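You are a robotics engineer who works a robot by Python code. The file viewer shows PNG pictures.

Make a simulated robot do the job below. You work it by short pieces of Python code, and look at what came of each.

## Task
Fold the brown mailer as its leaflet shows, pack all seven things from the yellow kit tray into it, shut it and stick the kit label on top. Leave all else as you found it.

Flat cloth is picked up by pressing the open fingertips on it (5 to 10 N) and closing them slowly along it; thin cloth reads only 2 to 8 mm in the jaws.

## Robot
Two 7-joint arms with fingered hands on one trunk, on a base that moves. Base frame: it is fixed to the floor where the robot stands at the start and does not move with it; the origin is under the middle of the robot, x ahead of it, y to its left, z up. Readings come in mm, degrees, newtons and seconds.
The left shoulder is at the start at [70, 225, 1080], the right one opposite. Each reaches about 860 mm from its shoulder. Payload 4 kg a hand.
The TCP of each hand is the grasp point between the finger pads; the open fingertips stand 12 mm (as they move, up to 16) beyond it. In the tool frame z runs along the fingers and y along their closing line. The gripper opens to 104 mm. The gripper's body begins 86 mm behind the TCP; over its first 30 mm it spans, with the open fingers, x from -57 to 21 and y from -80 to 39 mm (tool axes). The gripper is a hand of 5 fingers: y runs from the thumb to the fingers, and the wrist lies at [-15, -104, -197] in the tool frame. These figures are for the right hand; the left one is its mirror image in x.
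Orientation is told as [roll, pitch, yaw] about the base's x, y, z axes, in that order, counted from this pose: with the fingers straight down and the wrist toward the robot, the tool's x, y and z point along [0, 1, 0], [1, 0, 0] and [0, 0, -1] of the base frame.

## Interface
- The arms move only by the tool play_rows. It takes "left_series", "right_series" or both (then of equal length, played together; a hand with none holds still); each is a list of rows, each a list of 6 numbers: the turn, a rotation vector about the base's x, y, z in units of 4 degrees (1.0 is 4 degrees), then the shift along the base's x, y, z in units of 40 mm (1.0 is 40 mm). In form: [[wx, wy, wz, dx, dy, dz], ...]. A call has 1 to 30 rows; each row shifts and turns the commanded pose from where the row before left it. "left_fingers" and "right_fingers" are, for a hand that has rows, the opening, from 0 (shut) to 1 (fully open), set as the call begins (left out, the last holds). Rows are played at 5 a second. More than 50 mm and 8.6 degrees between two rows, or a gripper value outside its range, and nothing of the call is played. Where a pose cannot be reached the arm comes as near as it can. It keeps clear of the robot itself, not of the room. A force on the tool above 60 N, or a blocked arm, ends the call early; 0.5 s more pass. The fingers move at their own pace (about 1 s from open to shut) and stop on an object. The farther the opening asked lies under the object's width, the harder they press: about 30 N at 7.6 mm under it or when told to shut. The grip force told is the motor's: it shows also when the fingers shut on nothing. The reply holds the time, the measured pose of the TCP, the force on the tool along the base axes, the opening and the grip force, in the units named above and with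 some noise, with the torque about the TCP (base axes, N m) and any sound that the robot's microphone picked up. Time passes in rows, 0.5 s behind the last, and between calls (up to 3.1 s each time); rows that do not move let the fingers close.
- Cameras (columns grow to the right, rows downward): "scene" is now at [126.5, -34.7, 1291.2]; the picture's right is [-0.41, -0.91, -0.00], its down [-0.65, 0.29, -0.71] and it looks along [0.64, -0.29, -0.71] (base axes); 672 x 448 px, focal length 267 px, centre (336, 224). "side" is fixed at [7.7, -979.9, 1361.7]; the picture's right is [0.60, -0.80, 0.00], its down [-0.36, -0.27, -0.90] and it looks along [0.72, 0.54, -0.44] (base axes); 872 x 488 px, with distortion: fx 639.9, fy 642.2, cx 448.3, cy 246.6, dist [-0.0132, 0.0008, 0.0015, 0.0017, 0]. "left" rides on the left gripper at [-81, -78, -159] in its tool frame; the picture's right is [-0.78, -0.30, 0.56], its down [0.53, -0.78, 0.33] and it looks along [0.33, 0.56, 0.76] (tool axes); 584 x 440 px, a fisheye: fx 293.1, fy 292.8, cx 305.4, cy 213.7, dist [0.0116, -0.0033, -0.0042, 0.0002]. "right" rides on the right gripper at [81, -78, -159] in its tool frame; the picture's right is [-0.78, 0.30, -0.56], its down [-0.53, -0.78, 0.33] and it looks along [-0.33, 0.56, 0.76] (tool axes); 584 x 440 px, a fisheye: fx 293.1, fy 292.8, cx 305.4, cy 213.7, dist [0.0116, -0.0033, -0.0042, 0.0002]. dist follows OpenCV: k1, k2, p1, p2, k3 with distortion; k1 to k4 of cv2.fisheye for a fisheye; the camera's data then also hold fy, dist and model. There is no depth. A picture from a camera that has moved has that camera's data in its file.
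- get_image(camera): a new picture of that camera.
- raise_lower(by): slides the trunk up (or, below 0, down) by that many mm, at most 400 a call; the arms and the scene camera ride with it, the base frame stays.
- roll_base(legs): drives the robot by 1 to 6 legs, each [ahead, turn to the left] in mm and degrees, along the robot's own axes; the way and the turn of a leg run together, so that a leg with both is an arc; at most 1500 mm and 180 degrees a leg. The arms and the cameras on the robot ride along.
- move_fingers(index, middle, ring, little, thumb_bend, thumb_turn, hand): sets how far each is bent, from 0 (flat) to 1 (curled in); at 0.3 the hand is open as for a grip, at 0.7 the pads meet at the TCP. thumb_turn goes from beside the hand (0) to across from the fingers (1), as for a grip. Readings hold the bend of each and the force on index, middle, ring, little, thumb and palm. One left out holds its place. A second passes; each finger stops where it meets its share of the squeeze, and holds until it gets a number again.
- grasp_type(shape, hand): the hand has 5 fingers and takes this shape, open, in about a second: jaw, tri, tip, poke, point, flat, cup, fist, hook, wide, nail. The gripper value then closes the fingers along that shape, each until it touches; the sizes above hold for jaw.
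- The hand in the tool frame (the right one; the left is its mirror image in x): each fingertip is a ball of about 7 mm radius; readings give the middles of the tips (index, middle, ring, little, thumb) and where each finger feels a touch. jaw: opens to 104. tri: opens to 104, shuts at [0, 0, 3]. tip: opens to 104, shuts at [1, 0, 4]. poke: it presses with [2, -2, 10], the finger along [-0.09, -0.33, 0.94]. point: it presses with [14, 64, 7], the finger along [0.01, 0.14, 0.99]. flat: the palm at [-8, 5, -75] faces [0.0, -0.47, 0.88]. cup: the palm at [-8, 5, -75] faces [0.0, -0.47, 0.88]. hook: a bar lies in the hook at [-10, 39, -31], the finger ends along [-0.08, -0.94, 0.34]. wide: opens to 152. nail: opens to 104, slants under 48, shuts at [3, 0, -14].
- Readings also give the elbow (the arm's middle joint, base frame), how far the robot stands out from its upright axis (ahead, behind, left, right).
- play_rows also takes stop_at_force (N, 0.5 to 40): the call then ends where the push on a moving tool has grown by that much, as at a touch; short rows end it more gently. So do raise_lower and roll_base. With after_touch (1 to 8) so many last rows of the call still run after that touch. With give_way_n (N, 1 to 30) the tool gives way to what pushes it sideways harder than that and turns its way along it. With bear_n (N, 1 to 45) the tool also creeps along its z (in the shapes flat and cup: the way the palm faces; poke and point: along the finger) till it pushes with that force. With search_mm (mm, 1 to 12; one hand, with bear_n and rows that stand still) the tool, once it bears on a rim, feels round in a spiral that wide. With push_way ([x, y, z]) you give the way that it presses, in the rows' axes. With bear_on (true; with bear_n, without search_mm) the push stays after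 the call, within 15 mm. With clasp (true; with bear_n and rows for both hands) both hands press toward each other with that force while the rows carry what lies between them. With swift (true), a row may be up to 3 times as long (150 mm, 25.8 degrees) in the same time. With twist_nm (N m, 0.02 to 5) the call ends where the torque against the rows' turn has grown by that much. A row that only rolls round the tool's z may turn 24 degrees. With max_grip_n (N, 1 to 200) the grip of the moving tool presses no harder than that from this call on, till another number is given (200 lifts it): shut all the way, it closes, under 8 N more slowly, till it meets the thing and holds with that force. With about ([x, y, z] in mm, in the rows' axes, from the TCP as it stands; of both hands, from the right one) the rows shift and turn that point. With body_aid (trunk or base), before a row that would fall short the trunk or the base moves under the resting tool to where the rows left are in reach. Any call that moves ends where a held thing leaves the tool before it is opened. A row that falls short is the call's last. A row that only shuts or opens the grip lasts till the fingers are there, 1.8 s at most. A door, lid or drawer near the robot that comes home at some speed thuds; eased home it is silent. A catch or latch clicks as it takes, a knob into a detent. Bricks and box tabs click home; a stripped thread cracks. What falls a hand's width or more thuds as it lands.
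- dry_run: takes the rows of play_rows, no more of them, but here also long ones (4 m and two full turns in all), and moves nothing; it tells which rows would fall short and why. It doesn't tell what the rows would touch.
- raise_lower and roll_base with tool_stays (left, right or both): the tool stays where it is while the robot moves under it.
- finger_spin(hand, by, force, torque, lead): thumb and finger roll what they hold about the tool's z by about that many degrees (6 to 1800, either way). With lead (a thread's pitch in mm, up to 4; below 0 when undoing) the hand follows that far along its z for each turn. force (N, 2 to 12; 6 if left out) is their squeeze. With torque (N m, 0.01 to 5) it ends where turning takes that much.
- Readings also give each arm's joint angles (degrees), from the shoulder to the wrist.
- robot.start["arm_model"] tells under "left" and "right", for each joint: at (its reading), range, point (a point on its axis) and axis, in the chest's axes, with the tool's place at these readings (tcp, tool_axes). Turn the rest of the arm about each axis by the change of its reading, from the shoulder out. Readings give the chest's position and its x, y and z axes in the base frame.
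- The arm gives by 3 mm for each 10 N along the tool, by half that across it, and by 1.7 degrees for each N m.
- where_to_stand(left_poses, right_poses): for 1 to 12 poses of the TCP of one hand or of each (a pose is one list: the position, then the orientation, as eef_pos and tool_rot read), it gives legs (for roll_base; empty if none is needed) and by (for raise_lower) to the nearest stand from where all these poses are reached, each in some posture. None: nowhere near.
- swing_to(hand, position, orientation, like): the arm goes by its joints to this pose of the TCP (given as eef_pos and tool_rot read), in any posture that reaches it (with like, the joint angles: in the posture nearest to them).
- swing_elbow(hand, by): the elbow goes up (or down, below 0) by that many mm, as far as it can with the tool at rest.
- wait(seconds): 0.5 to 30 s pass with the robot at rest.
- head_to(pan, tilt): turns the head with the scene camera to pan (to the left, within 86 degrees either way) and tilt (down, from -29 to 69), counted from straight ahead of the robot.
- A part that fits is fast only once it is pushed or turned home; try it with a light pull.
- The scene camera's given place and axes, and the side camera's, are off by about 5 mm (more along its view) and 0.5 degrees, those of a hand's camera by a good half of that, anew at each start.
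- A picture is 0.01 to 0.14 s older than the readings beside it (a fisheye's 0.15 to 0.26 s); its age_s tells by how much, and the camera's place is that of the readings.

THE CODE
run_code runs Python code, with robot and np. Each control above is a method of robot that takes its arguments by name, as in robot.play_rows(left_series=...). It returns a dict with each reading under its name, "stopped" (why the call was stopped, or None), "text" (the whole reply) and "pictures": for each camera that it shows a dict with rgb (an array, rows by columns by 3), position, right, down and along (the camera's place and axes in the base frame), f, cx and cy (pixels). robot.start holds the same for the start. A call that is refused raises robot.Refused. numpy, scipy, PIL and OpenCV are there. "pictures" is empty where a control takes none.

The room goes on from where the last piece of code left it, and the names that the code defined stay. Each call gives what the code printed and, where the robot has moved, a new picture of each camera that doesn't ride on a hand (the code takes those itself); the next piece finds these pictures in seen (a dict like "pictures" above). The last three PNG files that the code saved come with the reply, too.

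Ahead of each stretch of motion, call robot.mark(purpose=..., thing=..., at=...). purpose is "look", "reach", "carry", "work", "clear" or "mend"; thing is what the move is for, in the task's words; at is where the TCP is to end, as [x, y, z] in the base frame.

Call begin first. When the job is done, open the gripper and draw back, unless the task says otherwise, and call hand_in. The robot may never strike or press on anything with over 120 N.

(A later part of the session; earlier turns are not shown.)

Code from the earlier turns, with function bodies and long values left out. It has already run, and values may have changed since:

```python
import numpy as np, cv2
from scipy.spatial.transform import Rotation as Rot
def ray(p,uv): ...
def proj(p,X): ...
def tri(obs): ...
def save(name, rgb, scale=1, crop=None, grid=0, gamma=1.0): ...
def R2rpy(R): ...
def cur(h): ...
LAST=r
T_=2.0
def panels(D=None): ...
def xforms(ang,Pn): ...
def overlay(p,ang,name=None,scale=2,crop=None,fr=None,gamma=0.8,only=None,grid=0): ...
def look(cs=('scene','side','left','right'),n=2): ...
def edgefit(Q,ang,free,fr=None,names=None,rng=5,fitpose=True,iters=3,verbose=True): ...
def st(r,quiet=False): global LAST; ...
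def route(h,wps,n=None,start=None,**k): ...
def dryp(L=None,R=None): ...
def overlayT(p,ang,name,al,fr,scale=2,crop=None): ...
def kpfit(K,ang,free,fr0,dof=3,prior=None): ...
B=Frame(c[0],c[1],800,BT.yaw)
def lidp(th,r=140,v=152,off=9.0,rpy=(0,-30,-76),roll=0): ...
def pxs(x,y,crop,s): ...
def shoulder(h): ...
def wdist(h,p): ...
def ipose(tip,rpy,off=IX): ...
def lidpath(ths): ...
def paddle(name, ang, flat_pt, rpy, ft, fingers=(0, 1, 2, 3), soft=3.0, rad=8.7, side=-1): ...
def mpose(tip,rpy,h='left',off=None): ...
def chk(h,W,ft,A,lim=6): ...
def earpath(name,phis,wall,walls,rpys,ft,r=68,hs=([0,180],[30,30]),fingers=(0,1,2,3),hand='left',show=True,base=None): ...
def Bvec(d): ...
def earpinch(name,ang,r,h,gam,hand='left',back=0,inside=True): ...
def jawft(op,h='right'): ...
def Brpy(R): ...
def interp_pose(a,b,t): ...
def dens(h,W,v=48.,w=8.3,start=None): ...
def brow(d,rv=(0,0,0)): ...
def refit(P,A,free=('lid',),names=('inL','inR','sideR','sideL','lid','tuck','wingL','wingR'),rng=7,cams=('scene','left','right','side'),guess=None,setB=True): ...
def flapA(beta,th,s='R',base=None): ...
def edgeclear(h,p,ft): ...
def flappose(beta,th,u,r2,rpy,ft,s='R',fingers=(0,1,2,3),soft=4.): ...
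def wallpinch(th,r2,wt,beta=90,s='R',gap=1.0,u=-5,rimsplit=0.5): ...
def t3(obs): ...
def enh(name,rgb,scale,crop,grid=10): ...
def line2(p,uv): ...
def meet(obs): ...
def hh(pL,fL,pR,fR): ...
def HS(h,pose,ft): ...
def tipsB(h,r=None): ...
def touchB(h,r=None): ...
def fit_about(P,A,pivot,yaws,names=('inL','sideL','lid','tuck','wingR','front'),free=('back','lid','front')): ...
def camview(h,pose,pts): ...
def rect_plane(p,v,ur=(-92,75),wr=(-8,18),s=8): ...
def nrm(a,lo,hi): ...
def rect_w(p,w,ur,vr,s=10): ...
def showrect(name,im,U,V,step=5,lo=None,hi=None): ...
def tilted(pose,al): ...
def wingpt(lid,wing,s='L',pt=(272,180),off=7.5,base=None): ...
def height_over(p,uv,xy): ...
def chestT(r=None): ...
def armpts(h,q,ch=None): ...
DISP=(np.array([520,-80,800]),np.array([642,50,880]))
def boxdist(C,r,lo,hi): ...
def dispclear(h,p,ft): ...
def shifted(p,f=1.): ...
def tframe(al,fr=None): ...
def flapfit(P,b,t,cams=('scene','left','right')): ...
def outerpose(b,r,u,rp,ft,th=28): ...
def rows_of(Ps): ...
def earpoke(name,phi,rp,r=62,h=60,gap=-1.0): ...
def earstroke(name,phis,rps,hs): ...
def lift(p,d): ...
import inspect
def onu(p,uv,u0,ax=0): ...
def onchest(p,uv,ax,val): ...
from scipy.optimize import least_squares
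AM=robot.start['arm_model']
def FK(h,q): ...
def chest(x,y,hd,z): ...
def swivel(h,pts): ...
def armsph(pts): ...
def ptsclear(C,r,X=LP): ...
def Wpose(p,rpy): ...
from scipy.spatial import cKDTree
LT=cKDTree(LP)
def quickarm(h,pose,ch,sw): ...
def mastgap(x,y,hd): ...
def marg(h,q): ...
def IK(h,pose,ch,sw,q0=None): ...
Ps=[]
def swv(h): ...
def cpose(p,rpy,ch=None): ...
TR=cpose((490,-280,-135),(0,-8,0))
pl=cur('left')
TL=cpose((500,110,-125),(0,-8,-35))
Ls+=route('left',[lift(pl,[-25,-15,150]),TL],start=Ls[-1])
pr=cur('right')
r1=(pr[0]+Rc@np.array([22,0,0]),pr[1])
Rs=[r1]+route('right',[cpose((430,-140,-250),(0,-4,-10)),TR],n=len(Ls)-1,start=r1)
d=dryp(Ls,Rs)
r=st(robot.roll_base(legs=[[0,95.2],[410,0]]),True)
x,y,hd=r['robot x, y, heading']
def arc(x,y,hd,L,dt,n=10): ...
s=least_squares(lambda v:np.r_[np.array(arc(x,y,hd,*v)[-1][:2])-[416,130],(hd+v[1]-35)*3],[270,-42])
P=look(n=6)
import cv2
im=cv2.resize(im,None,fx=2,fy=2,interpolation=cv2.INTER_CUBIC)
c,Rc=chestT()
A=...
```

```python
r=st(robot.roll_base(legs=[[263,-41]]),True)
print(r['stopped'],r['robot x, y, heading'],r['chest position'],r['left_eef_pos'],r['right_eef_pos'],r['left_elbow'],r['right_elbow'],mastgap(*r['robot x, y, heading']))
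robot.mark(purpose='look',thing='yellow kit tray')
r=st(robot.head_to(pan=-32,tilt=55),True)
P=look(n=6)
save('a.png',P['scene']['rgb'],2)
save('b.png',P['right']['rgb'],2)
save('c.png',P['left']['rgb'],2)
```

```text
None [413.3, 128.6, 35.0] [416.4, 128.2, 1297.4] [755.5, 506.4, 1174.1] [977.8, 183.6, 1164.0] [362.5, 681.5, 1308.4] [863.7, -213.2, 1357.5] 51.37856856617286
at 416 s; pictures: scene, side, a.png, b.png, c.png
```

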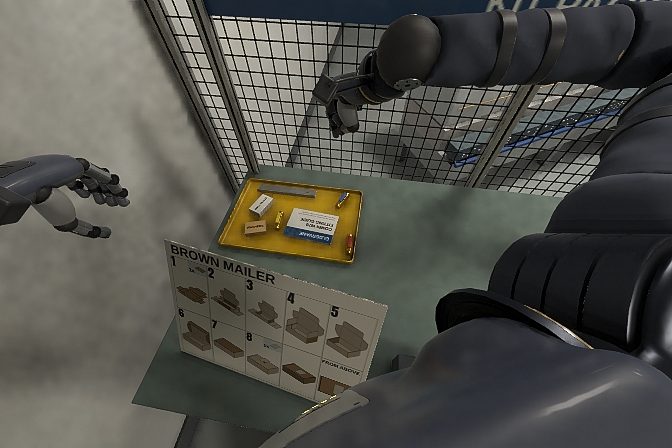

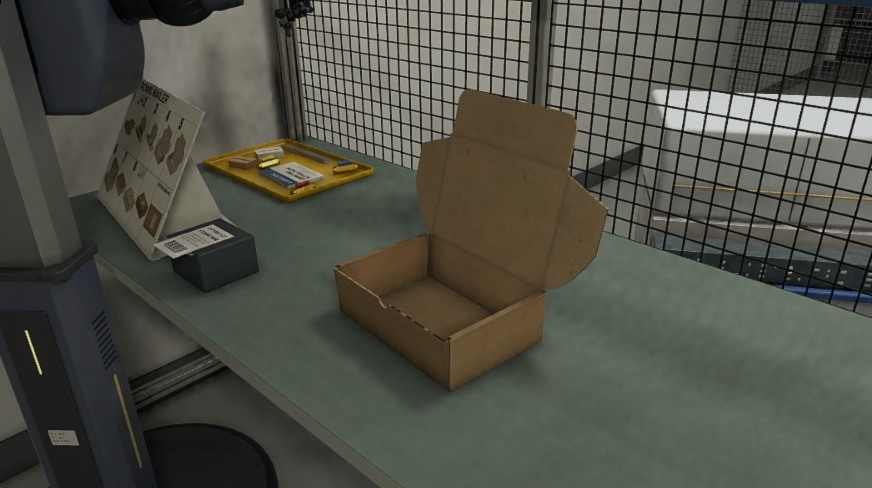

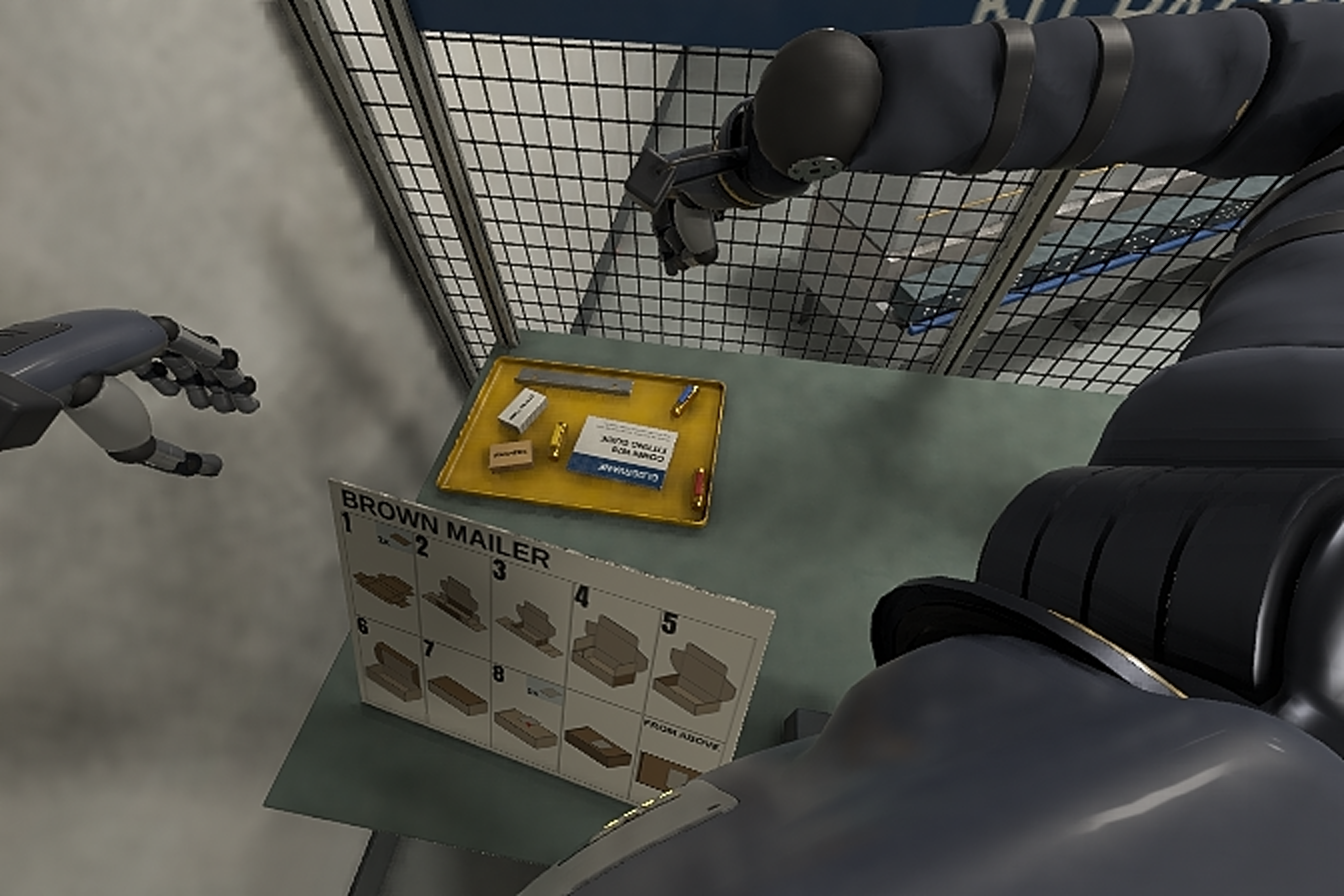

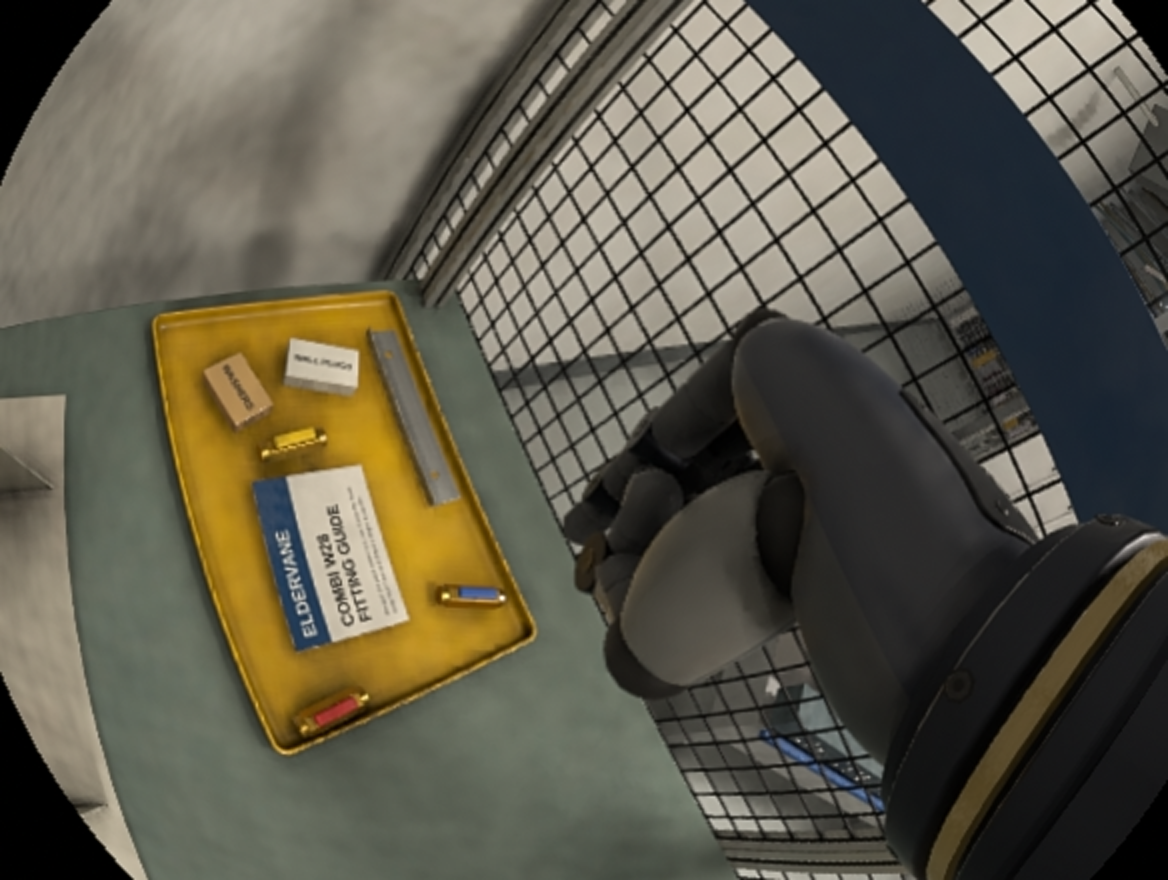

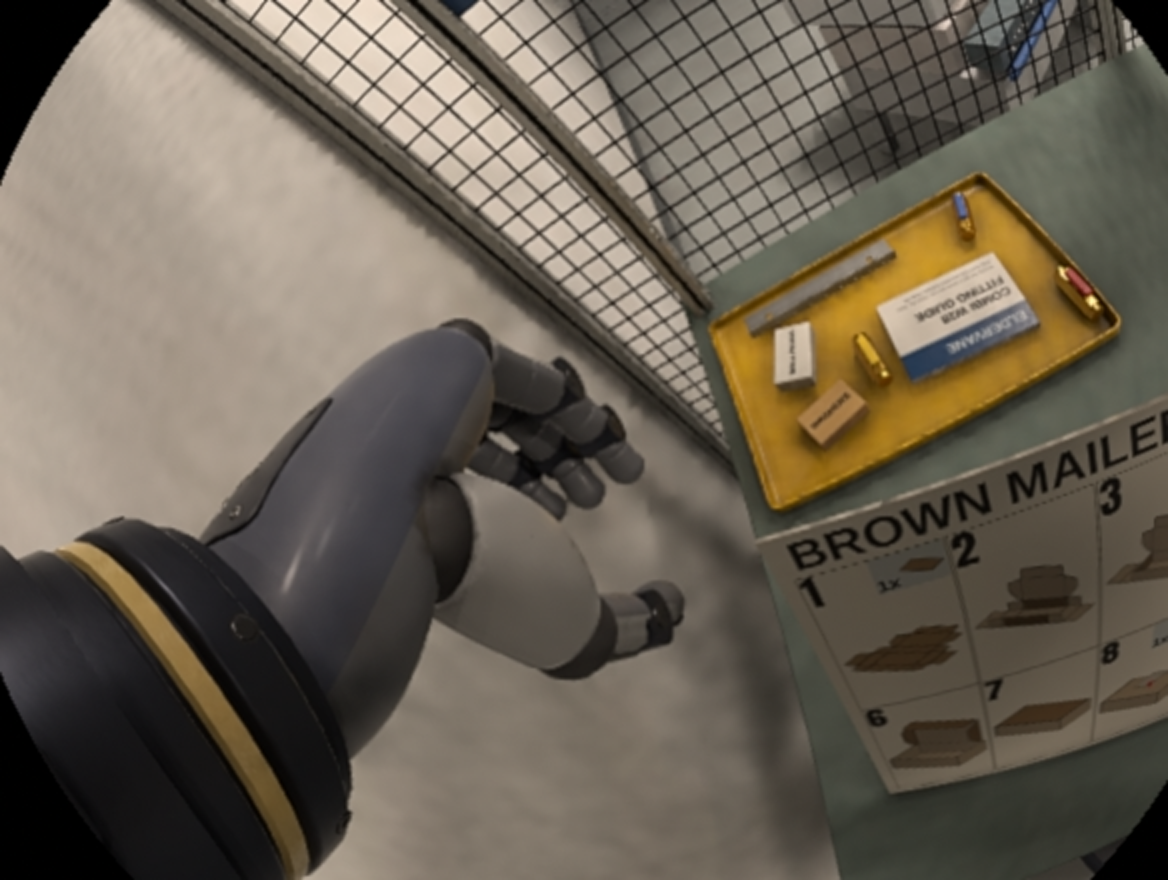

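```python
PK=look(n=12)
save('a.png',PK['right']['rgb'],9,crop=(90,150,220,250),grid=10)
save('b.png',PK['right']['rgb'],8,crop=(115,225,275,385),grid=10)
save('c.png',PK['left']['rgb'],7,crop=(360,80,570,235),grid=10)
```

```text
at 416 s; pictures: a.png, b.png, c.png
```

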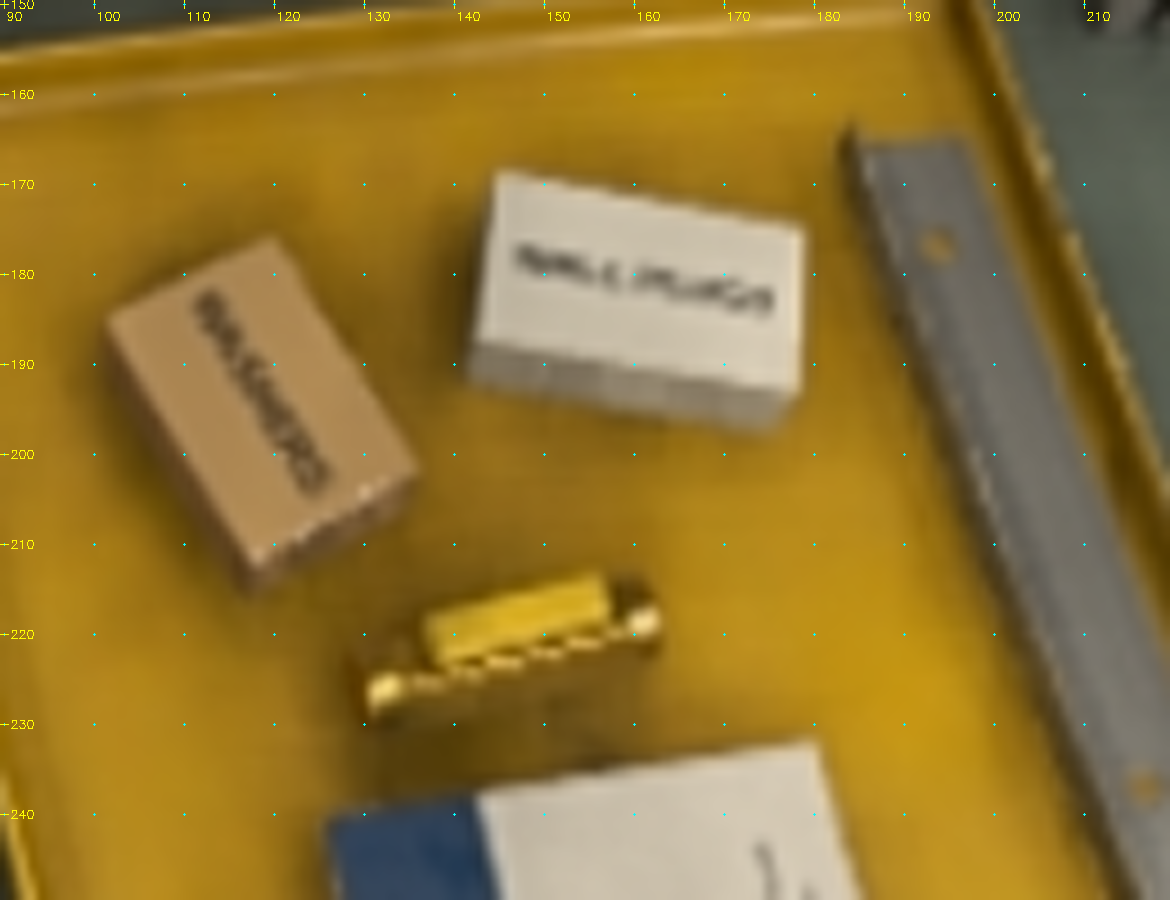

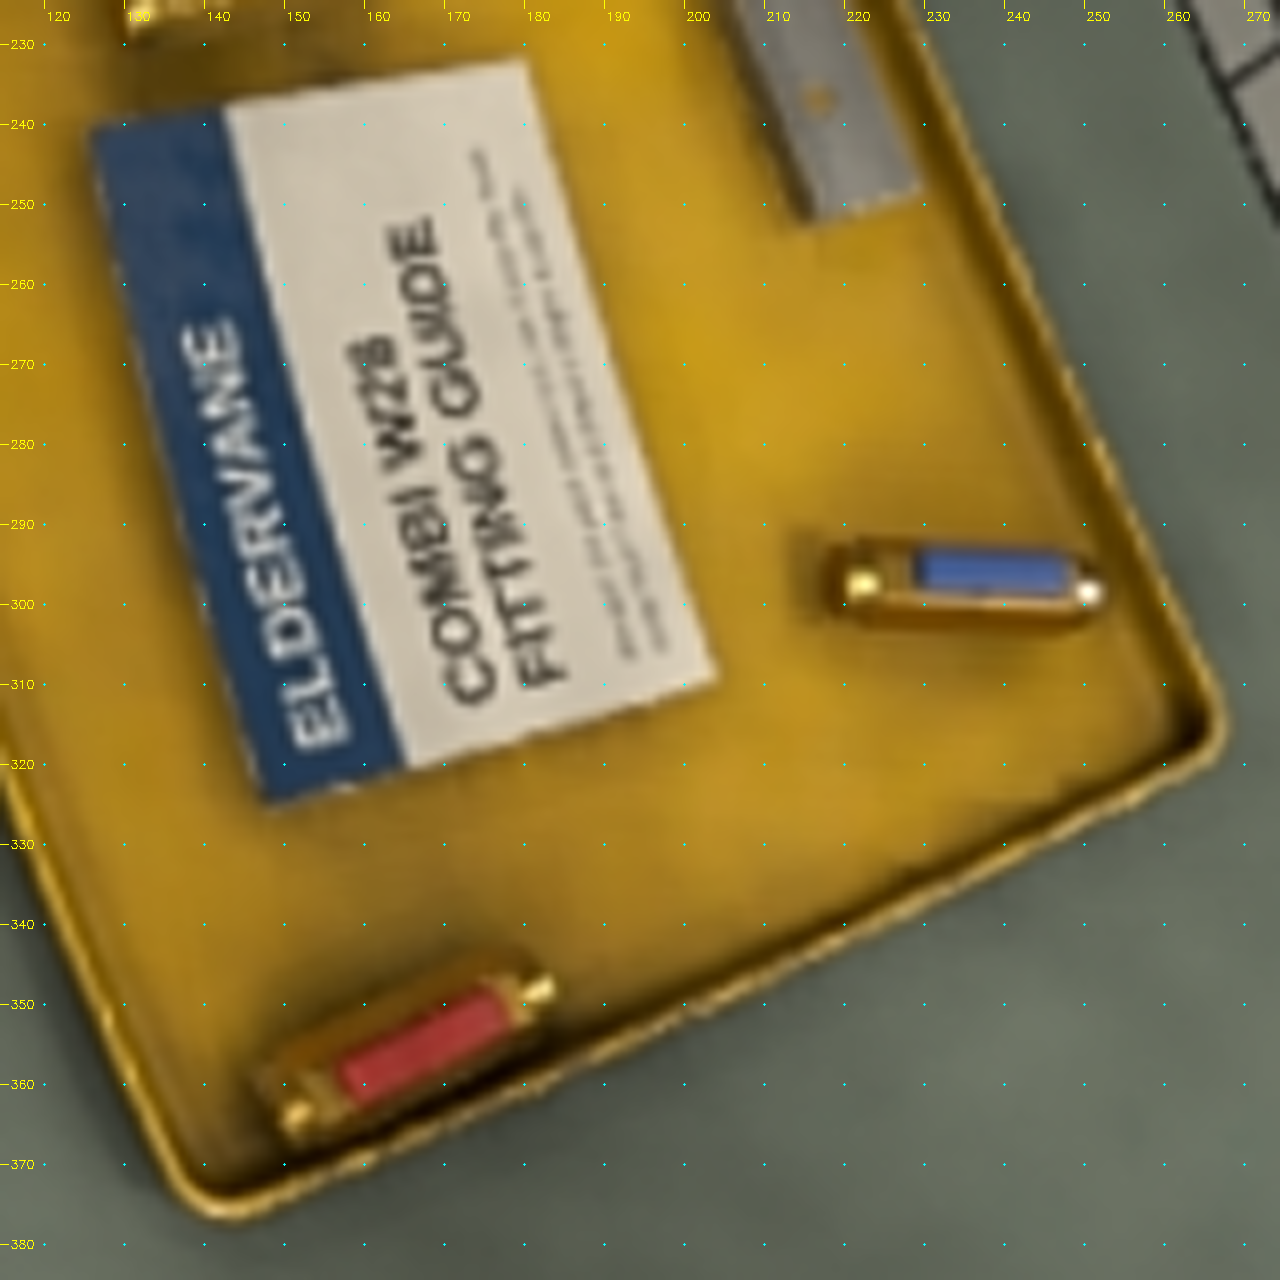

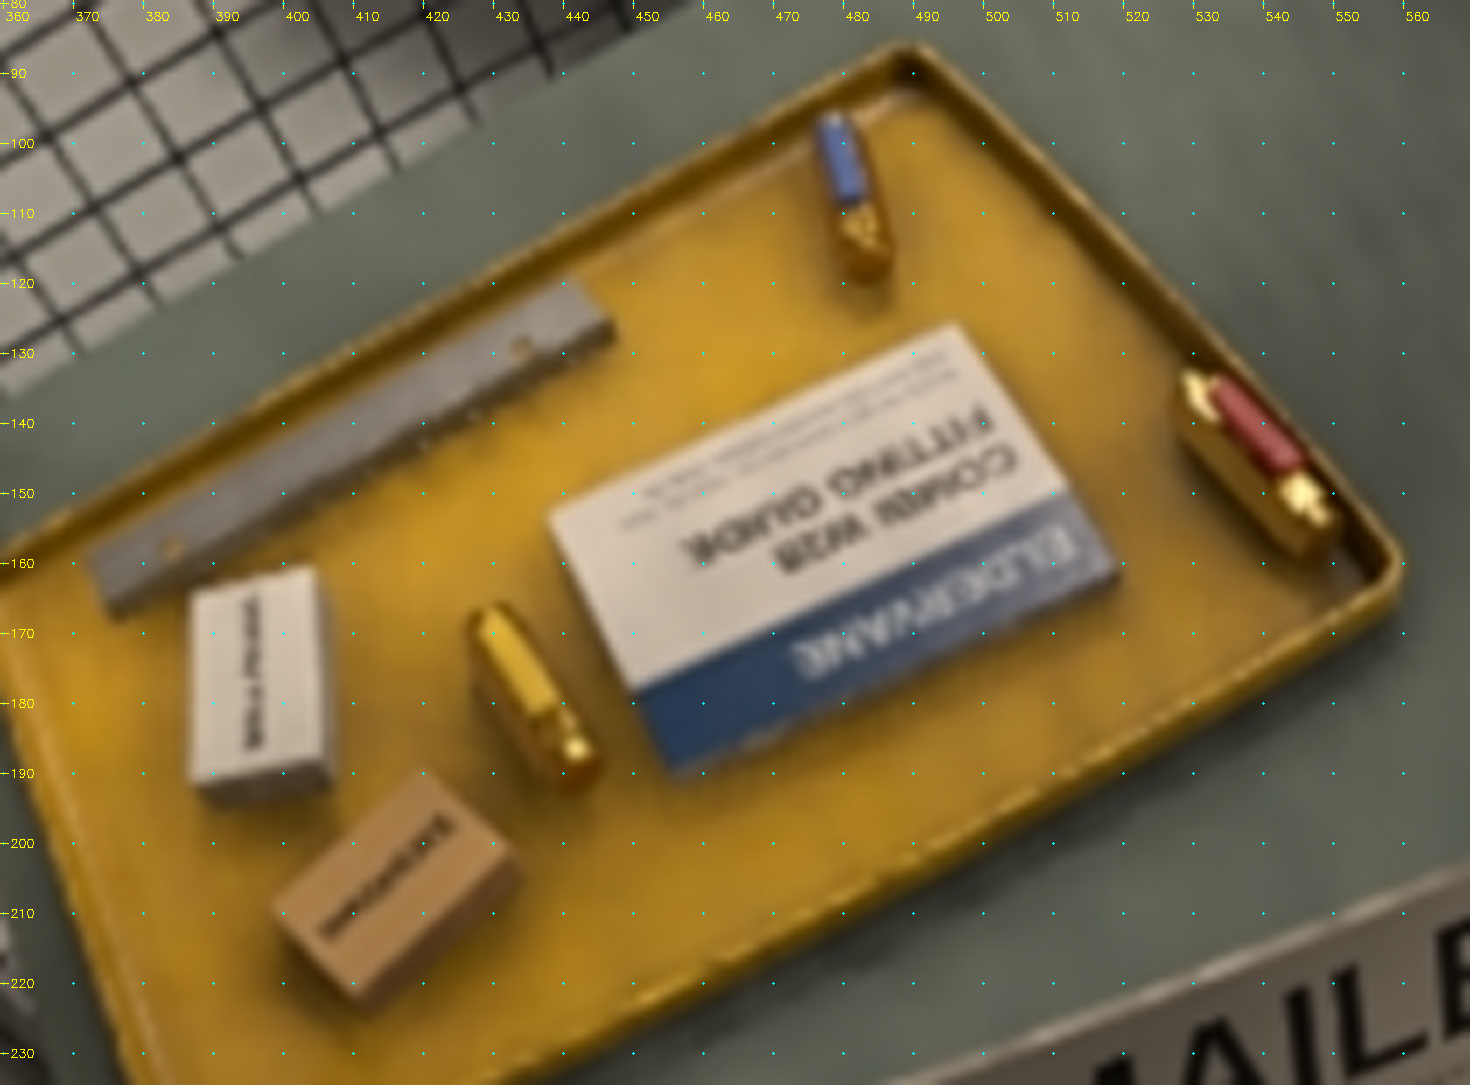

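```python
save('a.png',PK['side']['rgb'],9,crop=(215,135,380,205),grid=10)
save('b.png',PK['scene']['rgb'],9,crop=(215,172,370,268),grid=10)
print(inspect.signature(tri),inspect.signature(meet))
```

```text
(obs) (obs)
at 416 s; pictures: a.png, b.png
```

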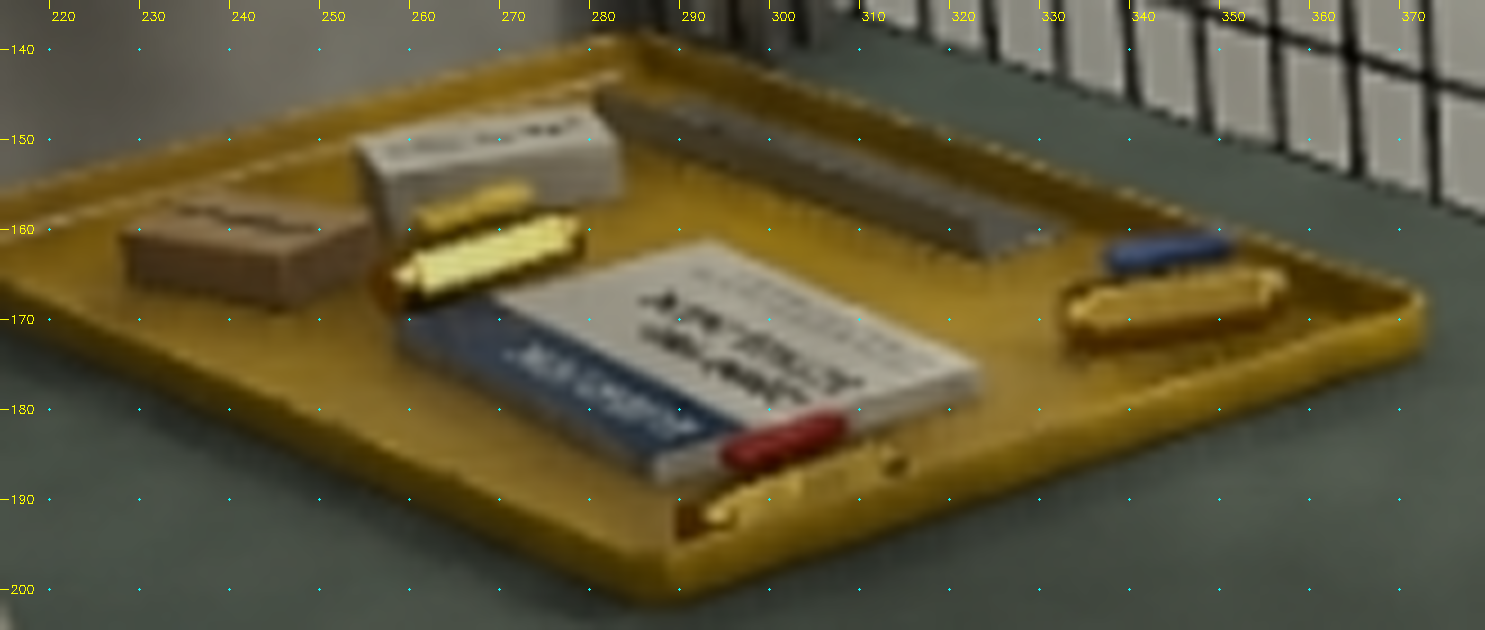

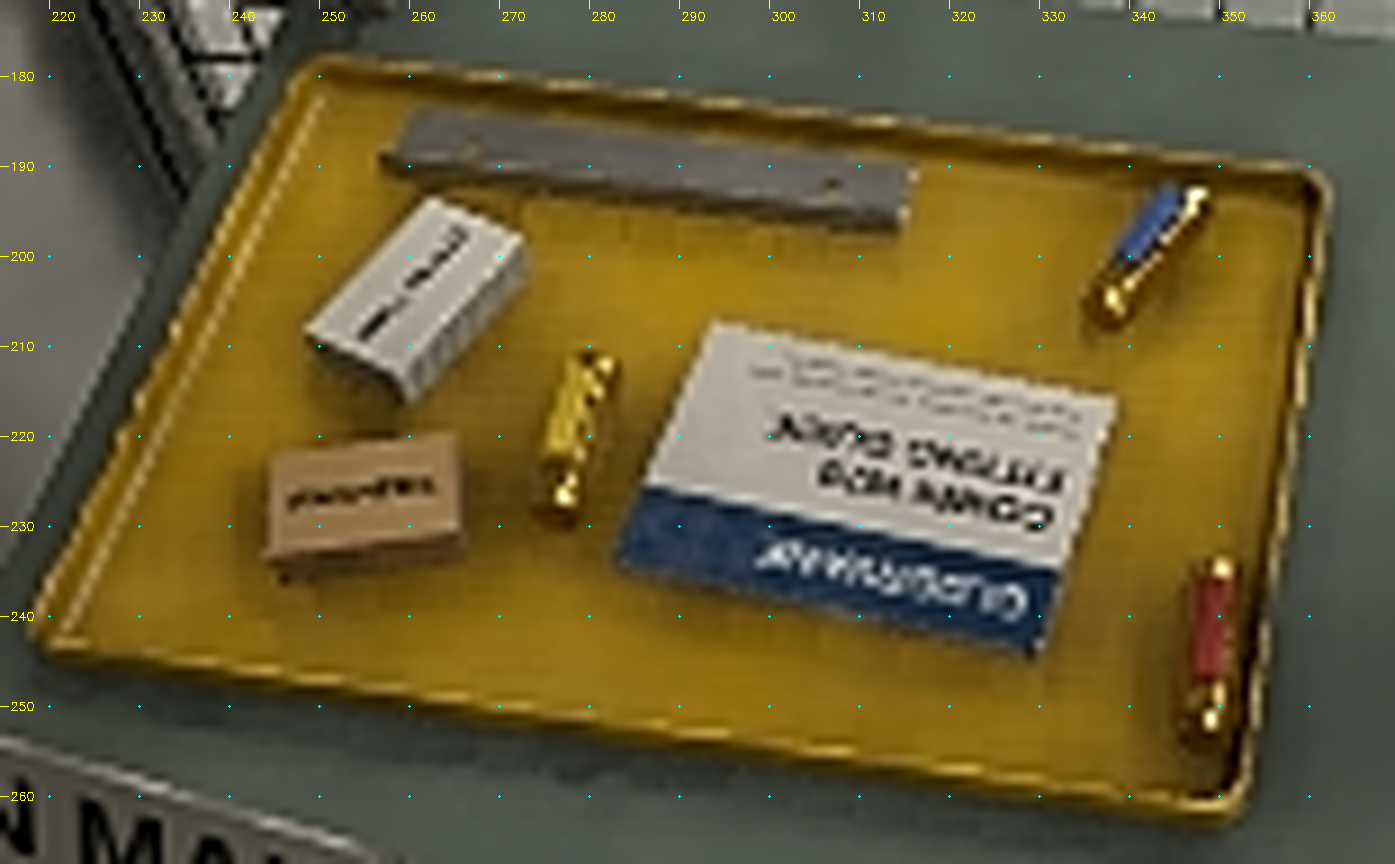

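```python
KP={'bkNL':[(125.8,240.5),(455.5,189.3),(282.8,233.7),(258.8,170.3)],'bkFL':[(180.3,231.8),(437.7,153),(293.8,207.2),(293.3,161.3)],'bkFR':[(204.5,309.5),(496,125.3),(338.7,215.7),(323.5,175.5)],'bkNR':[(147.7,325.5),(519.5,161.5),(329.8,244),(287.2,185.7)],
'whNL':[(144.7,168.3),(386.7,191),(248.3,208.3),(254,150.5)],'whFL':[(179,174.8),(386.8,164),(262,193.3),(279.5,145.8)],'whFR':[(178.5,193.3),(404.3,160.3),(273,198),(283.5,150)],'whNR':[(142.8,187.5),(405.5,187.7),(259.3,213),(257.8,154)],
'brNL':[(101.2,185),(411,220.5),(243.8,233.5),(227.7,160.8)],'brFL':[(119.8,175.8),(398,209),(244.3,222),(238,155.5)],'brFR':[(136,201.5),(419.8,189),(265.3,219.3),(256.3,158)],'brNR':[(117.3,211.5),(433.3,201),(265.8,230.5),(245.8,163.3)],
'barNL':[(184,163.3),(374.8,165.5),(256.7,188.3),(280.5,144.5)],'barNR':[(215.3,251),(447,125.3),(314.5,195),(322.5,158.7)],'barFL':[(196.7,164.7),(371.5,158.7),(260,183.3),None],'barFR':[(230,248),(441.5,119),(316.5,190.3),(333,160)],
'yeTop':[(147.3,218.3),(433.5,173.8),(277.3,216.8),(267,157)],'blTop':[(238.7,295.7),(479.3,102.5),(342.3,196.3),(344.3,162)],'reTop':[(167.5,355),(539,140.3),(349.3,241.7),(301.5,183)],
'yeN':[(129,225),(441.5,190),(276.3,228.5),(257.5,166)],'yeF':[(162.5,218),None,(281,211.5),(279,161)],'blN':[(217.5,297),(483.8,117.5),(337,206.7),(333,170)],'blF':[(252.5,298),None,None,(357.5,166.5)],'reN':[(148.5,362.5),(547,157.5),(347.8,253),(290.8,193)],'reF':[(182.5,347.5),None,None,(315,186.5)],
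'trNR':[(141,376),(558.5,161.5),(351.3,260.8),(288.7,196.5)],'trFR':[(266.5,316),(489,86.2),(361.3,191),(372,167.5)]}
CN=('right','left','scene','side')
def tri2(obs):
    Am=np.zeros((3,3)); b=np.zeros(3); O=[]
    for p,uv in obs:
        d=np.ravel(ray(p,uv)); d/=np.linalg.norm(d); o=np.array(p['position']); w=1/(np.linalg.norm(o-[1030,300,810])/p['f'])**2; M=np.eye(3)-np.outer(d,d); Am+=w*M; b+=w*M@o
    X=np.linalg.solve(Am,b); return X,[np.round(np.ravel(proj(p,X)[0])-uv,1).tolist() for p,uv in obs]
X3={}
for k,v in KP.items():
    X,e=tri2([(PK[c],uv) for c,uv in zip(CN,v) if uv]); X3[k]=X; print(k,X.round(1),e)
```

```text
bkNL [966.4 346.4 812.1] [[-0.1, 0.5], [-0.7, -0.1], [0.2, 0.1], [-0.1, -0.1]]
bkFL [1068.5  328.   812.4] [[-0.7, 0.3], [-0.7, -0.4], [0.2, 0.3], [0.7, -0.2]]
bkFR [1040.9  182.1  812.4] [[-0.6, 0.3], [-0.6, -0.2], [-0.0, 0.5], [0.8, -0.5]]
bkNR [937.9 202.5 810.4] [[-0.4, 0.2], [-0.6, -0.6], [0.3, 0.4], [0.0, 0.2]]
whNL [1050.   469.4  821.1] [[-0.2, 0.4], [-0.6, 0.2], [0.3, 0.2], [0.3, -0.4]]
whFL [1113.   437.1  823.9] [[-0.3, 0.0], [-0.4, 0.1], [0.6, 0.1], [0.3, -0.2]]
whFR [1095.2  398.9  822.8] [[-0.4, 0.1], [-0.5, -0.4], [0.2, 0.2], [0.3, 0.0]]
whNR [1031.5  430.2  821.8] [[-0.3, 0.2], [-0.7, -0.7], [0.1, 0.5], [0.1, 0.1]]
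brNL [955.8 457.4 820.2] [[-0.5, 0.6], [-1.3, 0.6], [1.2, 0.2], [0.6, -0.7]]
brFL [996.1 467.3 820.6] [[-0.6, 0.0], [-0.8, -0.2], [0.8, 0.4], [0.6, -0.1]]
brFR [1008.6  406.7  821.6] [[-0.4, 0.3], [-0.7, -0.5], [0.1, 0.5], [0.3, 0.0]]
brNR [968.2 398.1 820.4] [[-0.5, 0.9], [-1.3, -0.5], [-0.2, 0.5], [0.4, -0.2]]
barNL [1138.2  463.5  817. ] [[-0.4, 0.4], [-0.8, -0.3], [0.3, 0.6], [0.4, -0.3]]
barNR [1115.6  267.7  818.1] [[0.3, 0.2], [-0.3, -0.6], [-0.6, 1.0], [-0.0, 0.0]]
barFL [1174.4  461.7  804.5] [[-0.1, -0.2], [-0.3, -0.1], [0.7, 0.4]]
barFR [1152.   263.6  806.6] [[-0.8, 0.5], [-0.6, -0.2], [-0.1, -0.1], [0.8, -0.4]]
yeTop [1013.5  366.4  831.4] [[-0.4, -0.0], [-0.6, -0.1], [0.8, 0.3], [0.4, -0.2]]
blTop [1106.1  174.1  830.6] [[-0.2, 0.2], [-0.4, -0.3], [-0.1, 0.5], [0.3, -0.1]]
reTop [938.3 146.9 830.4] [[-0.6, 0.8], [-0.8, -0.1], [-0.1, -0.1], [0.5, -0.2]]
yeN [982.1 370.3 814.3] [[-0.1, 0.5], [-0.6, -0.4], [-0.3, 0.2], [0.1, -0.0]]
yeF [1049.7  365.9  810.5] [[-0.0, -0.4], [0.4, 0.5], [0.2, -0.1]]
blN [1076.2  189.4  814. ] [[0.5, 0.5], [-0.6, 0.0], [-0.0, 0.3], [-0.5, 0.0]]
blF [1137.9  157.4  814.1] [[-0.6, -0.0], [0.9, -0.5]]
reN [907.5 150.8 813.4] [[-0.6, -0.0], [-0.3, -0.9], [-0.4, 0.8], [0.8, 0.1]]
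reF [973.  144.  810.8] [[0.3, 0.0], [-0.3, 0.1]]
trNR [885.6 137.9 813.4] [[-0.2, -0.1], [-0.3, -0.9], [0.4, 0.1], [-0.7, 0.6]]
trFR [1143.3  112.9  817.9] [[0.0, 0.1], [-0.2, -0.3], [-0.5, 0.5], [0.3, -0.1]]
at 416 s; pictures: none, as the robot has not moved
```

```python
def JAC(h,q):
    m=AM[h]; M=np.eye(3); t=np.zeros(3); ax=[];pt=[]
    for i in range(7):
        p=np.array(m['point'][i]); a=np.array(m['axis'][i]); a=a/np.linalg.norm(a); pt.append(M@p+t); ax.append(M@a)
        Ri=Rot.from_rotvec(a*np.radians(q[i]-m['at'][i])).as_matrix(); t=M@(p-Ri@p)+t; M=M@Ri
    x=M@np.array(m['tcp'])+t; R=M@np.array(m['tool_axes']).T; ax=np.array(ax); pt=np.array(pt)
    return x,R,np.r_[np.cross(ax,x-pt).T/300,ax.T],pt
def simarm(h,q0,Ps,ch,kn=0.0,sub=3,qm=None,wts=None):
    c,Rc=ch; q=np.array(q0,float); rg=np.array(AM[h]['range']); out=[]; qm=rg.mean(1) if qm is None else qm
    x,R,_,_=JAC(h,q); prev=(c+Rc@x,Rc@R); Wi=np.eye(7) if wts is None else np.diag(1/np.array(wts))
    for pz in Ps:
        for k in range(sub):
            p_=interp_pose(prev,pz,(k+1)/sub); p=Rc.T@(p_[0]-c); Rt=Rc.T@p_[1]
            for it in range(3):
                x,R,J,pt=JAC(h,q); e=np.r_[(p-x)/300,Rot.from_matrix(Rt@R.T).as_rotvec()]
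                Jp=Wi@J.T@np.linalg.inv(J@Wi@J.T+1e-5*np.eye(6)); dq=np.degrees(Jp@e)
                if it==0 and kn: dq+=(np.eye(7)-Jp@J)@(kn/sub*(qm-q))
                q=np.clip(q+dq,rg[:,0],rg[:,1])
        prev=pz; x,R,J,pt=JAC(h,q); out.append((q.copy(),c+pt@Rc.T,np.linalg.norm(p-x)))
    return out
ch0=chest(177.3,-490.7,-18.4,1262.1)
T=[('left',[69.7,15.8,-95.2,71.3,95.4,-62.1,-62.8],Ps[1:],[65.6,63.6,-93.3,90.9,101.7,-54.7,-68.5]),
   ('left',[65.6,63.6,-93.3,90.9,101.7,-54.7,-68.5],Ls,[91.3,54.3,-80.1,124.4,69.6,-62.8,40.8]),
   ('right',[93.5,14.6,-113.2,143.8,50.7,-105.5,146.3],Rs,[126.6,73.5,-120.5,131.3,60.3,-64.0,65.3])]
for h,q0,pp,q1 in T:
    print(h,'true',round(swivel(h,FK(h,q0)[2])),'->',round(swivel(h,FK(h,q1)[2])),[(kn,round(swivel(h,FK(h,simarm(h,q0,pp,ch0,kn)[-1][0])[2]))) for kn in (0,0.01,0.03,0.1)])
```

```text
left true 87 -> 101 [(0, 101), (0.01, 97), (0.03, 90), (0.1, 75)]
left true 101 -> 85 [(0, 86), (0.01, 80), (0.03, 71), (0.1, 57)]
right true 102 -> 96 [(0, 97), (0.01, 91), (0.03, 84), (0.1, 66)]
at 416 s; pictures: none, as the robot has not moved
```

```python
Pn=panels(); print(Pn['wingL'][3],Pn['tuck'][3],Pn['lid'][3],Pn['front'][3][:3])
S=PK['side']
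K=[(S,'sideR',(-93,-138.5),(450.3,390.7)),(S,'sideR',(-93,-222),(450,338.3)),(S,'sideR',(93,-138.5),(543.3,341.7)),(S,'sideL',(-93,222),(336,265.5)),(S,'sideL',(-93,138.5),(340,308.3))]
A.update(front=83.5,back=83,lid=-7.4)
f,a=kpfit(K,A,[],B)
f2,a2=edgefit({'side':S},A,['lid'],fr=f,names=['front','back','lid','tuck','wingL','wingR','sideR','rimL','rimR'],rng=3,iters=4)
overlay(S,a2,'c.png',3,crop=(310,70,630,410),fr=f2)
```

```text
[(177, 127.0), (182, 145), (196, 164), (221, 183), (253, np.float64(201.24944096255967)), (323, np.float64(201.24944096255967)), (348, 127.0)] [(355.0, np.float64(-122.81305557908132)), (np.float64(412.01079471193555), np.float64(-122.81305557908132)), (np.float64(426.01079471193555), np.float64(-116.81305557908132)), (np.float64(432.01079471193555), np.float64(-102.81305557908132)), (np.float64(432.01079471193555), np.float64(102.81305557908132)), (np.float64(426.01079471193555), np.float64(116.81305557908132)), (np.float64(412.01079471193555), np.float64(122.81305557908132)), (355.0, np.float64(122.81305557908132))] [(175.5, -127.0), (355.0, -127.0), (355.0, 127.0), (175.5, 127.0)] [(-91.3, -135.7), (-91.3, 135.7), (np.float64(-174.97036779737257), 135.7)]
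pose [ 687.1 -449.3  800. ] -12.4 tilt [0. 0.] {} res [0.3 1.4 2.5 1.2 1. ]
pose [ 683.8 -449.1  -12.3] {'lid': np.float64(-7.6)} n [8] rms 0.04
at 416 s; pictures: c.png
```

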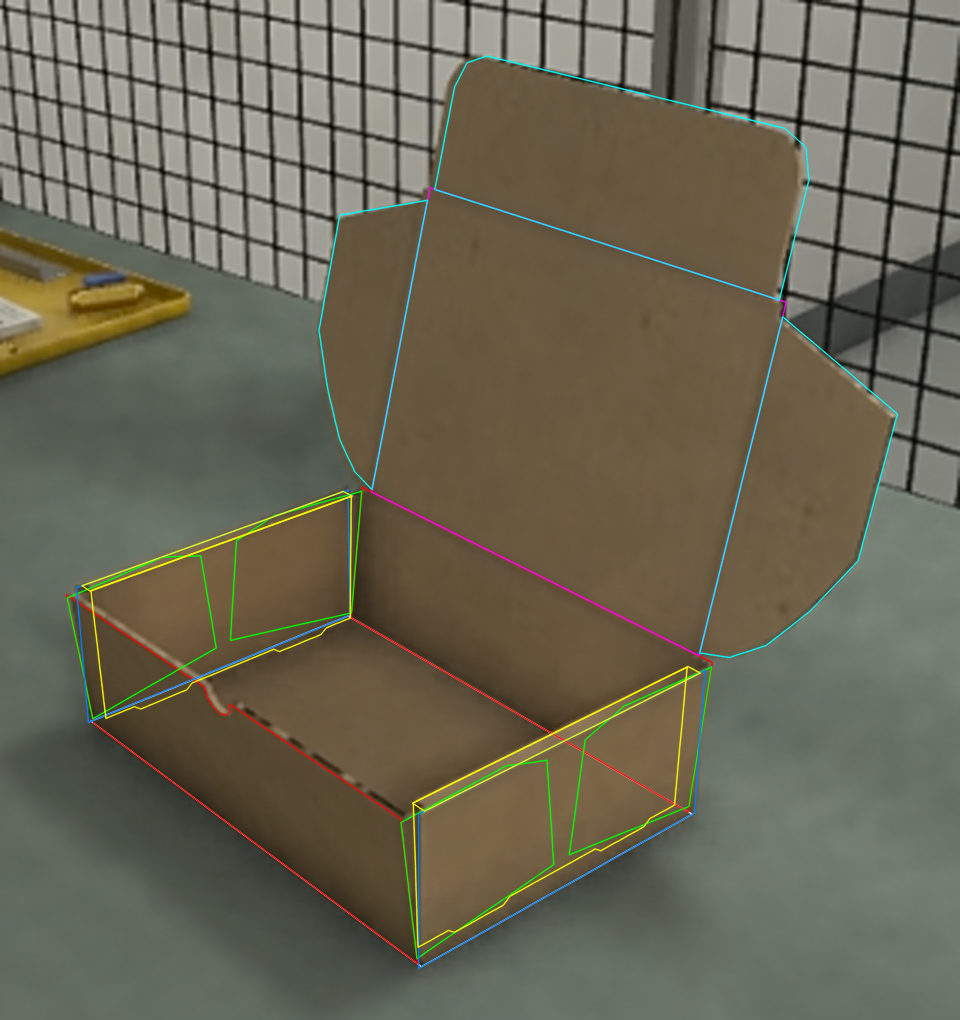

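```python
B.set(684,-449.1,800,-12.3); A.update(front=84.5,lid=-7.6)
from matplotlib.path import Path as MPath
```

```text
Traceback (most recent call last):
  File "code247", line 2, in <module>
    from matplotlib.path import Path as MPath
ModuleNotFoundError: No module named 'matplotlib'
at 416 s; pictures: none, as the robot has not moved
```

```python
def boxcloud(A,fr=None,names=None,step=6):
    fr=fr or B; Pn=panels(); Tm=xforms(A,Pn); out=[]
    for n,v in Pn.items():
        if (names and n not in names) or (not names and (n=='base' or n.startswith('ear'))): continue
        poly=np.array(v[3],np.float32); lo,hi=poly.min(0),poly.max(0); pts=[]
        for a in np.arange(lo[0],hi[0],step):
            for b in np.arange(lo[1],hi[1],step):
                if cv2.pointPolygonTest(poly,(float(a),float(b)),False)>=0: pts.append((a,b))
        for i in range(len(poly)):
            a,b=poly[i],poly[(i+1)%len(poly)]
            for t in np.linspace(0,1,int(np.linalg.norm(b-a)/3)+2): pts.append(a+(b-a)*t)
        pts=np.c_[np.array(pts),np.full(len(pts),T_/2)]; out.append(fr.o+(pts@Tm[n][:3,:3].T+Tm[n][:3,3])@fr.R.T)
    return np.vstack(out)
BT=cKDTree(boxcloud(A))
def cuboid(c,yaw,dims,z0,z1):
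    R=Rot.from_euler('z',yaw,degrees=True).as_matrix()
    g=[(a,b,z) for a in np.linspace(-.5,.5,int(dims[0]/6)+2) for b in np.linspace(-.5,.5,int(dims[1]/6)+2) for z in (z0,z1)]
    return np.array([np.r_[c,0]+R@np.array([a*dims[0],b*dims[1],0])+[0,0,z] for a,b,z in g])
OBJ={'book':cuboid((1003.4,264.8),-10.8,(104.4,147.5),803,812),'white':cuboid((1072.4,433.9),-26.6,(71,43),803,822.5),'brown':cuboid((982.2,432.4),13,(41.4,61),803,821),
 'bar':np.vstack([cuboid((1128,365.5),-6.6,(2.5,197),803,817.5),cuboid((1145,363.6),-6.6,(36,197),803,805.5)]),
 'yel':np.vstack([cuboid((1015.5,367.3),-4,(67,22),803,821),cuboid((1013.5,366.6),-4,(40,10),825,831)]),
 'blue':np.vstack([cuboid((1106.7,173.7),-27,(68,22),803,821),cuboid((1106.1,174.1),-27,(40,10),825,831)]),
 'red':np.vstack([cuboid((939.8,147.2),-6,(66,22),803,821),cuboid((938.3,146.9),-6,(40,10),825,831)])}
def check(h,Ps,ft,held=None,q0=None,ch=None,others=(),verbose=True,every=1):
    ch=ch or chestT(); q0=LAST[h+'_joint angles'] if q0 is None else q0; S=simarm(h,q0,Ps,ch); oh='left' if h=='right' else 'right'
    Co,ro,_=HS(oh,cur(oh),np.array(LAST[oh+'_fingertips'])); rep={}
    def upd(k,v,i):
        if k not in rep or v<rep[k][0]: rep[k]=(round(float(v)),i)
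    for i,(pz,(q,pts,err)) in enumerate(zip(Ps,S)):
        Ca,ra=armsph(pts); Ch,rh,nh=HS(h,pz,ft)
        for nm,C,r in (('arm',Ca,ra),('hand',Ch,rh))+((('held',pz[0]+held@pz[1].T,np.zeros(len(held))),) if held is not None else ()):
            upd(nm+'-leaf',(LT.query(C)[0]-r).min(),i); upd(nm+'-box',(BT.query(C)[0]-r).min(),i); upd(nm+'-disp',boxdist(C,r,*DISP),i)
            if nm!='held': upd(nm+'-other',(np.linalg.norm(C[:,None]-Co[None],axis=2)-r[:,None]-ro[None]).min(),i)
            if nm!='arm':
                for o in others: upd(nm+'-'+o,(cKDTree(OBJ[o]).query(C)[0]-r).min(),i)
        m=marg(h,q); upd('lim%d'%m[1],m[0],i); upd('-err',-err,i); upd('q4',q[3],i)
    if verbose: print({k:v for k,v in rep.items() if v[0]<60}); print('   swivel',[round(swivel(h,FK(h,s[0])[2])) for s in S[::3]],'q end',S[-1][0].round().tolist())
    return S[-1][0]
def heldpts(name,g): return (OBJ[name]-g[0])@g[1]
def transit(g,pl,h='right',zmid=868,up=45):
    # g: grasp pose in the tray, pl: pose over the box
    yg=R2rpy(g[1]); yp=R2rpy(pl[1]); W=[(g[0]+[0,0,up],g[1])]
    for t,xyz in ((0.35,(872,-10,zmid)),(0.65,(775,-175,zmid+30)),(0.9,(715,-285,930))):
        W.append((np.array(xyz,float),interp_pose(g,pl,t)[1]))
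    return W+[pl]
wide=jawft(1.15,'right')
gB=Wpose((1003.4,266,813.5),(0,0,-10.8))
P1=route('right',[(gB[0]+[-5,-15,90],gB[1]),(gB[0]+[0,0,14],gB[1])])
q=check('right',P1+[gB],wide,others=['yel','blue','red','bar','brown'])
hB=heldpts('book',gB)
plB=(B.w([-10,1,13.5]),B.rot([0,0,0]))
P2=route('right',transit(gB,lift(plB,[0,0,112]))+[lift(plB,[0,0,10])],start=gB)
print(len(P1),len(P2)); q=check('right',P2,jawft(1.0),hB,q0=q,others=['yel','blue','red','bar','brown'])
print(np.round([p[0] for p in P2]).tolist())
```

```text
{'hand-blue': (22, 10), 'hand-bar': (39, 9), 'lim4': (12, 0), '-err': (0, 10), 'lim3': (20, 3)}
   swivel [100, 111, 114, 115] q end [77.0, 28.0, -125.0, 85.0, 42.0, -69.0, 131.0]
10 25
{'hand-box': (15, 24), 'hand-blue': (32, 0), 'hand-red': (35, 4), 'hand-bar': (48, 0), 'held-box': (24, 15), 'held-yel': (14, 0), 'held-blue': (31, 0), 'held-red': (19, 2), 'held-bar': (54, 0), 'held-brown': (51, 0), 'lim3': (0, 9), '-err': (-151, 24), 'lim2': (0, 17), 'lim7': (0, 19)}
   swivel [115, 116, 120, 132, 153, 165, 159, 180, 154] q end [75.0, 137.0, -147.0, 90.0, -100.0, -30.0, 172.0]
[[1003.0, 266.0, 833.0], [997.0, 253.0, 859.0], [981.0, 218.0, 860.0], [964.0, 183.0, 861.0], [947.0, 147.0, 863.0], [930.0, 112.0, 864.0], [913.0, 76.0, 865.0], [896.0, 41.0, 866.0], [879.0, 6.0, 867.0], [861.0, -29.0, 871.0], [841.0, -62.0, 877.0], [822.0, -96.0, 884.0], [802.0, -129.0, 890.0], [782.0, -162.0, 896.0], [764.0, -196.0, 904.0], [745.0, -229.0, 914.0], [727.0, -263.0, 923.0], [712.0, -298.0, 930.0], [702.0, -336.0, 929.0], [693.0, -374.0, 928.0], [683.0, -412.0, 926.0], [674.0, -446.0, 922.0], [674.0, -446.0, 882.0], [674.0, -446.0, 843.0], [674.0, -446.0, 824.0]]
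at 416 s; pictures: none, as the robot has not moved
```

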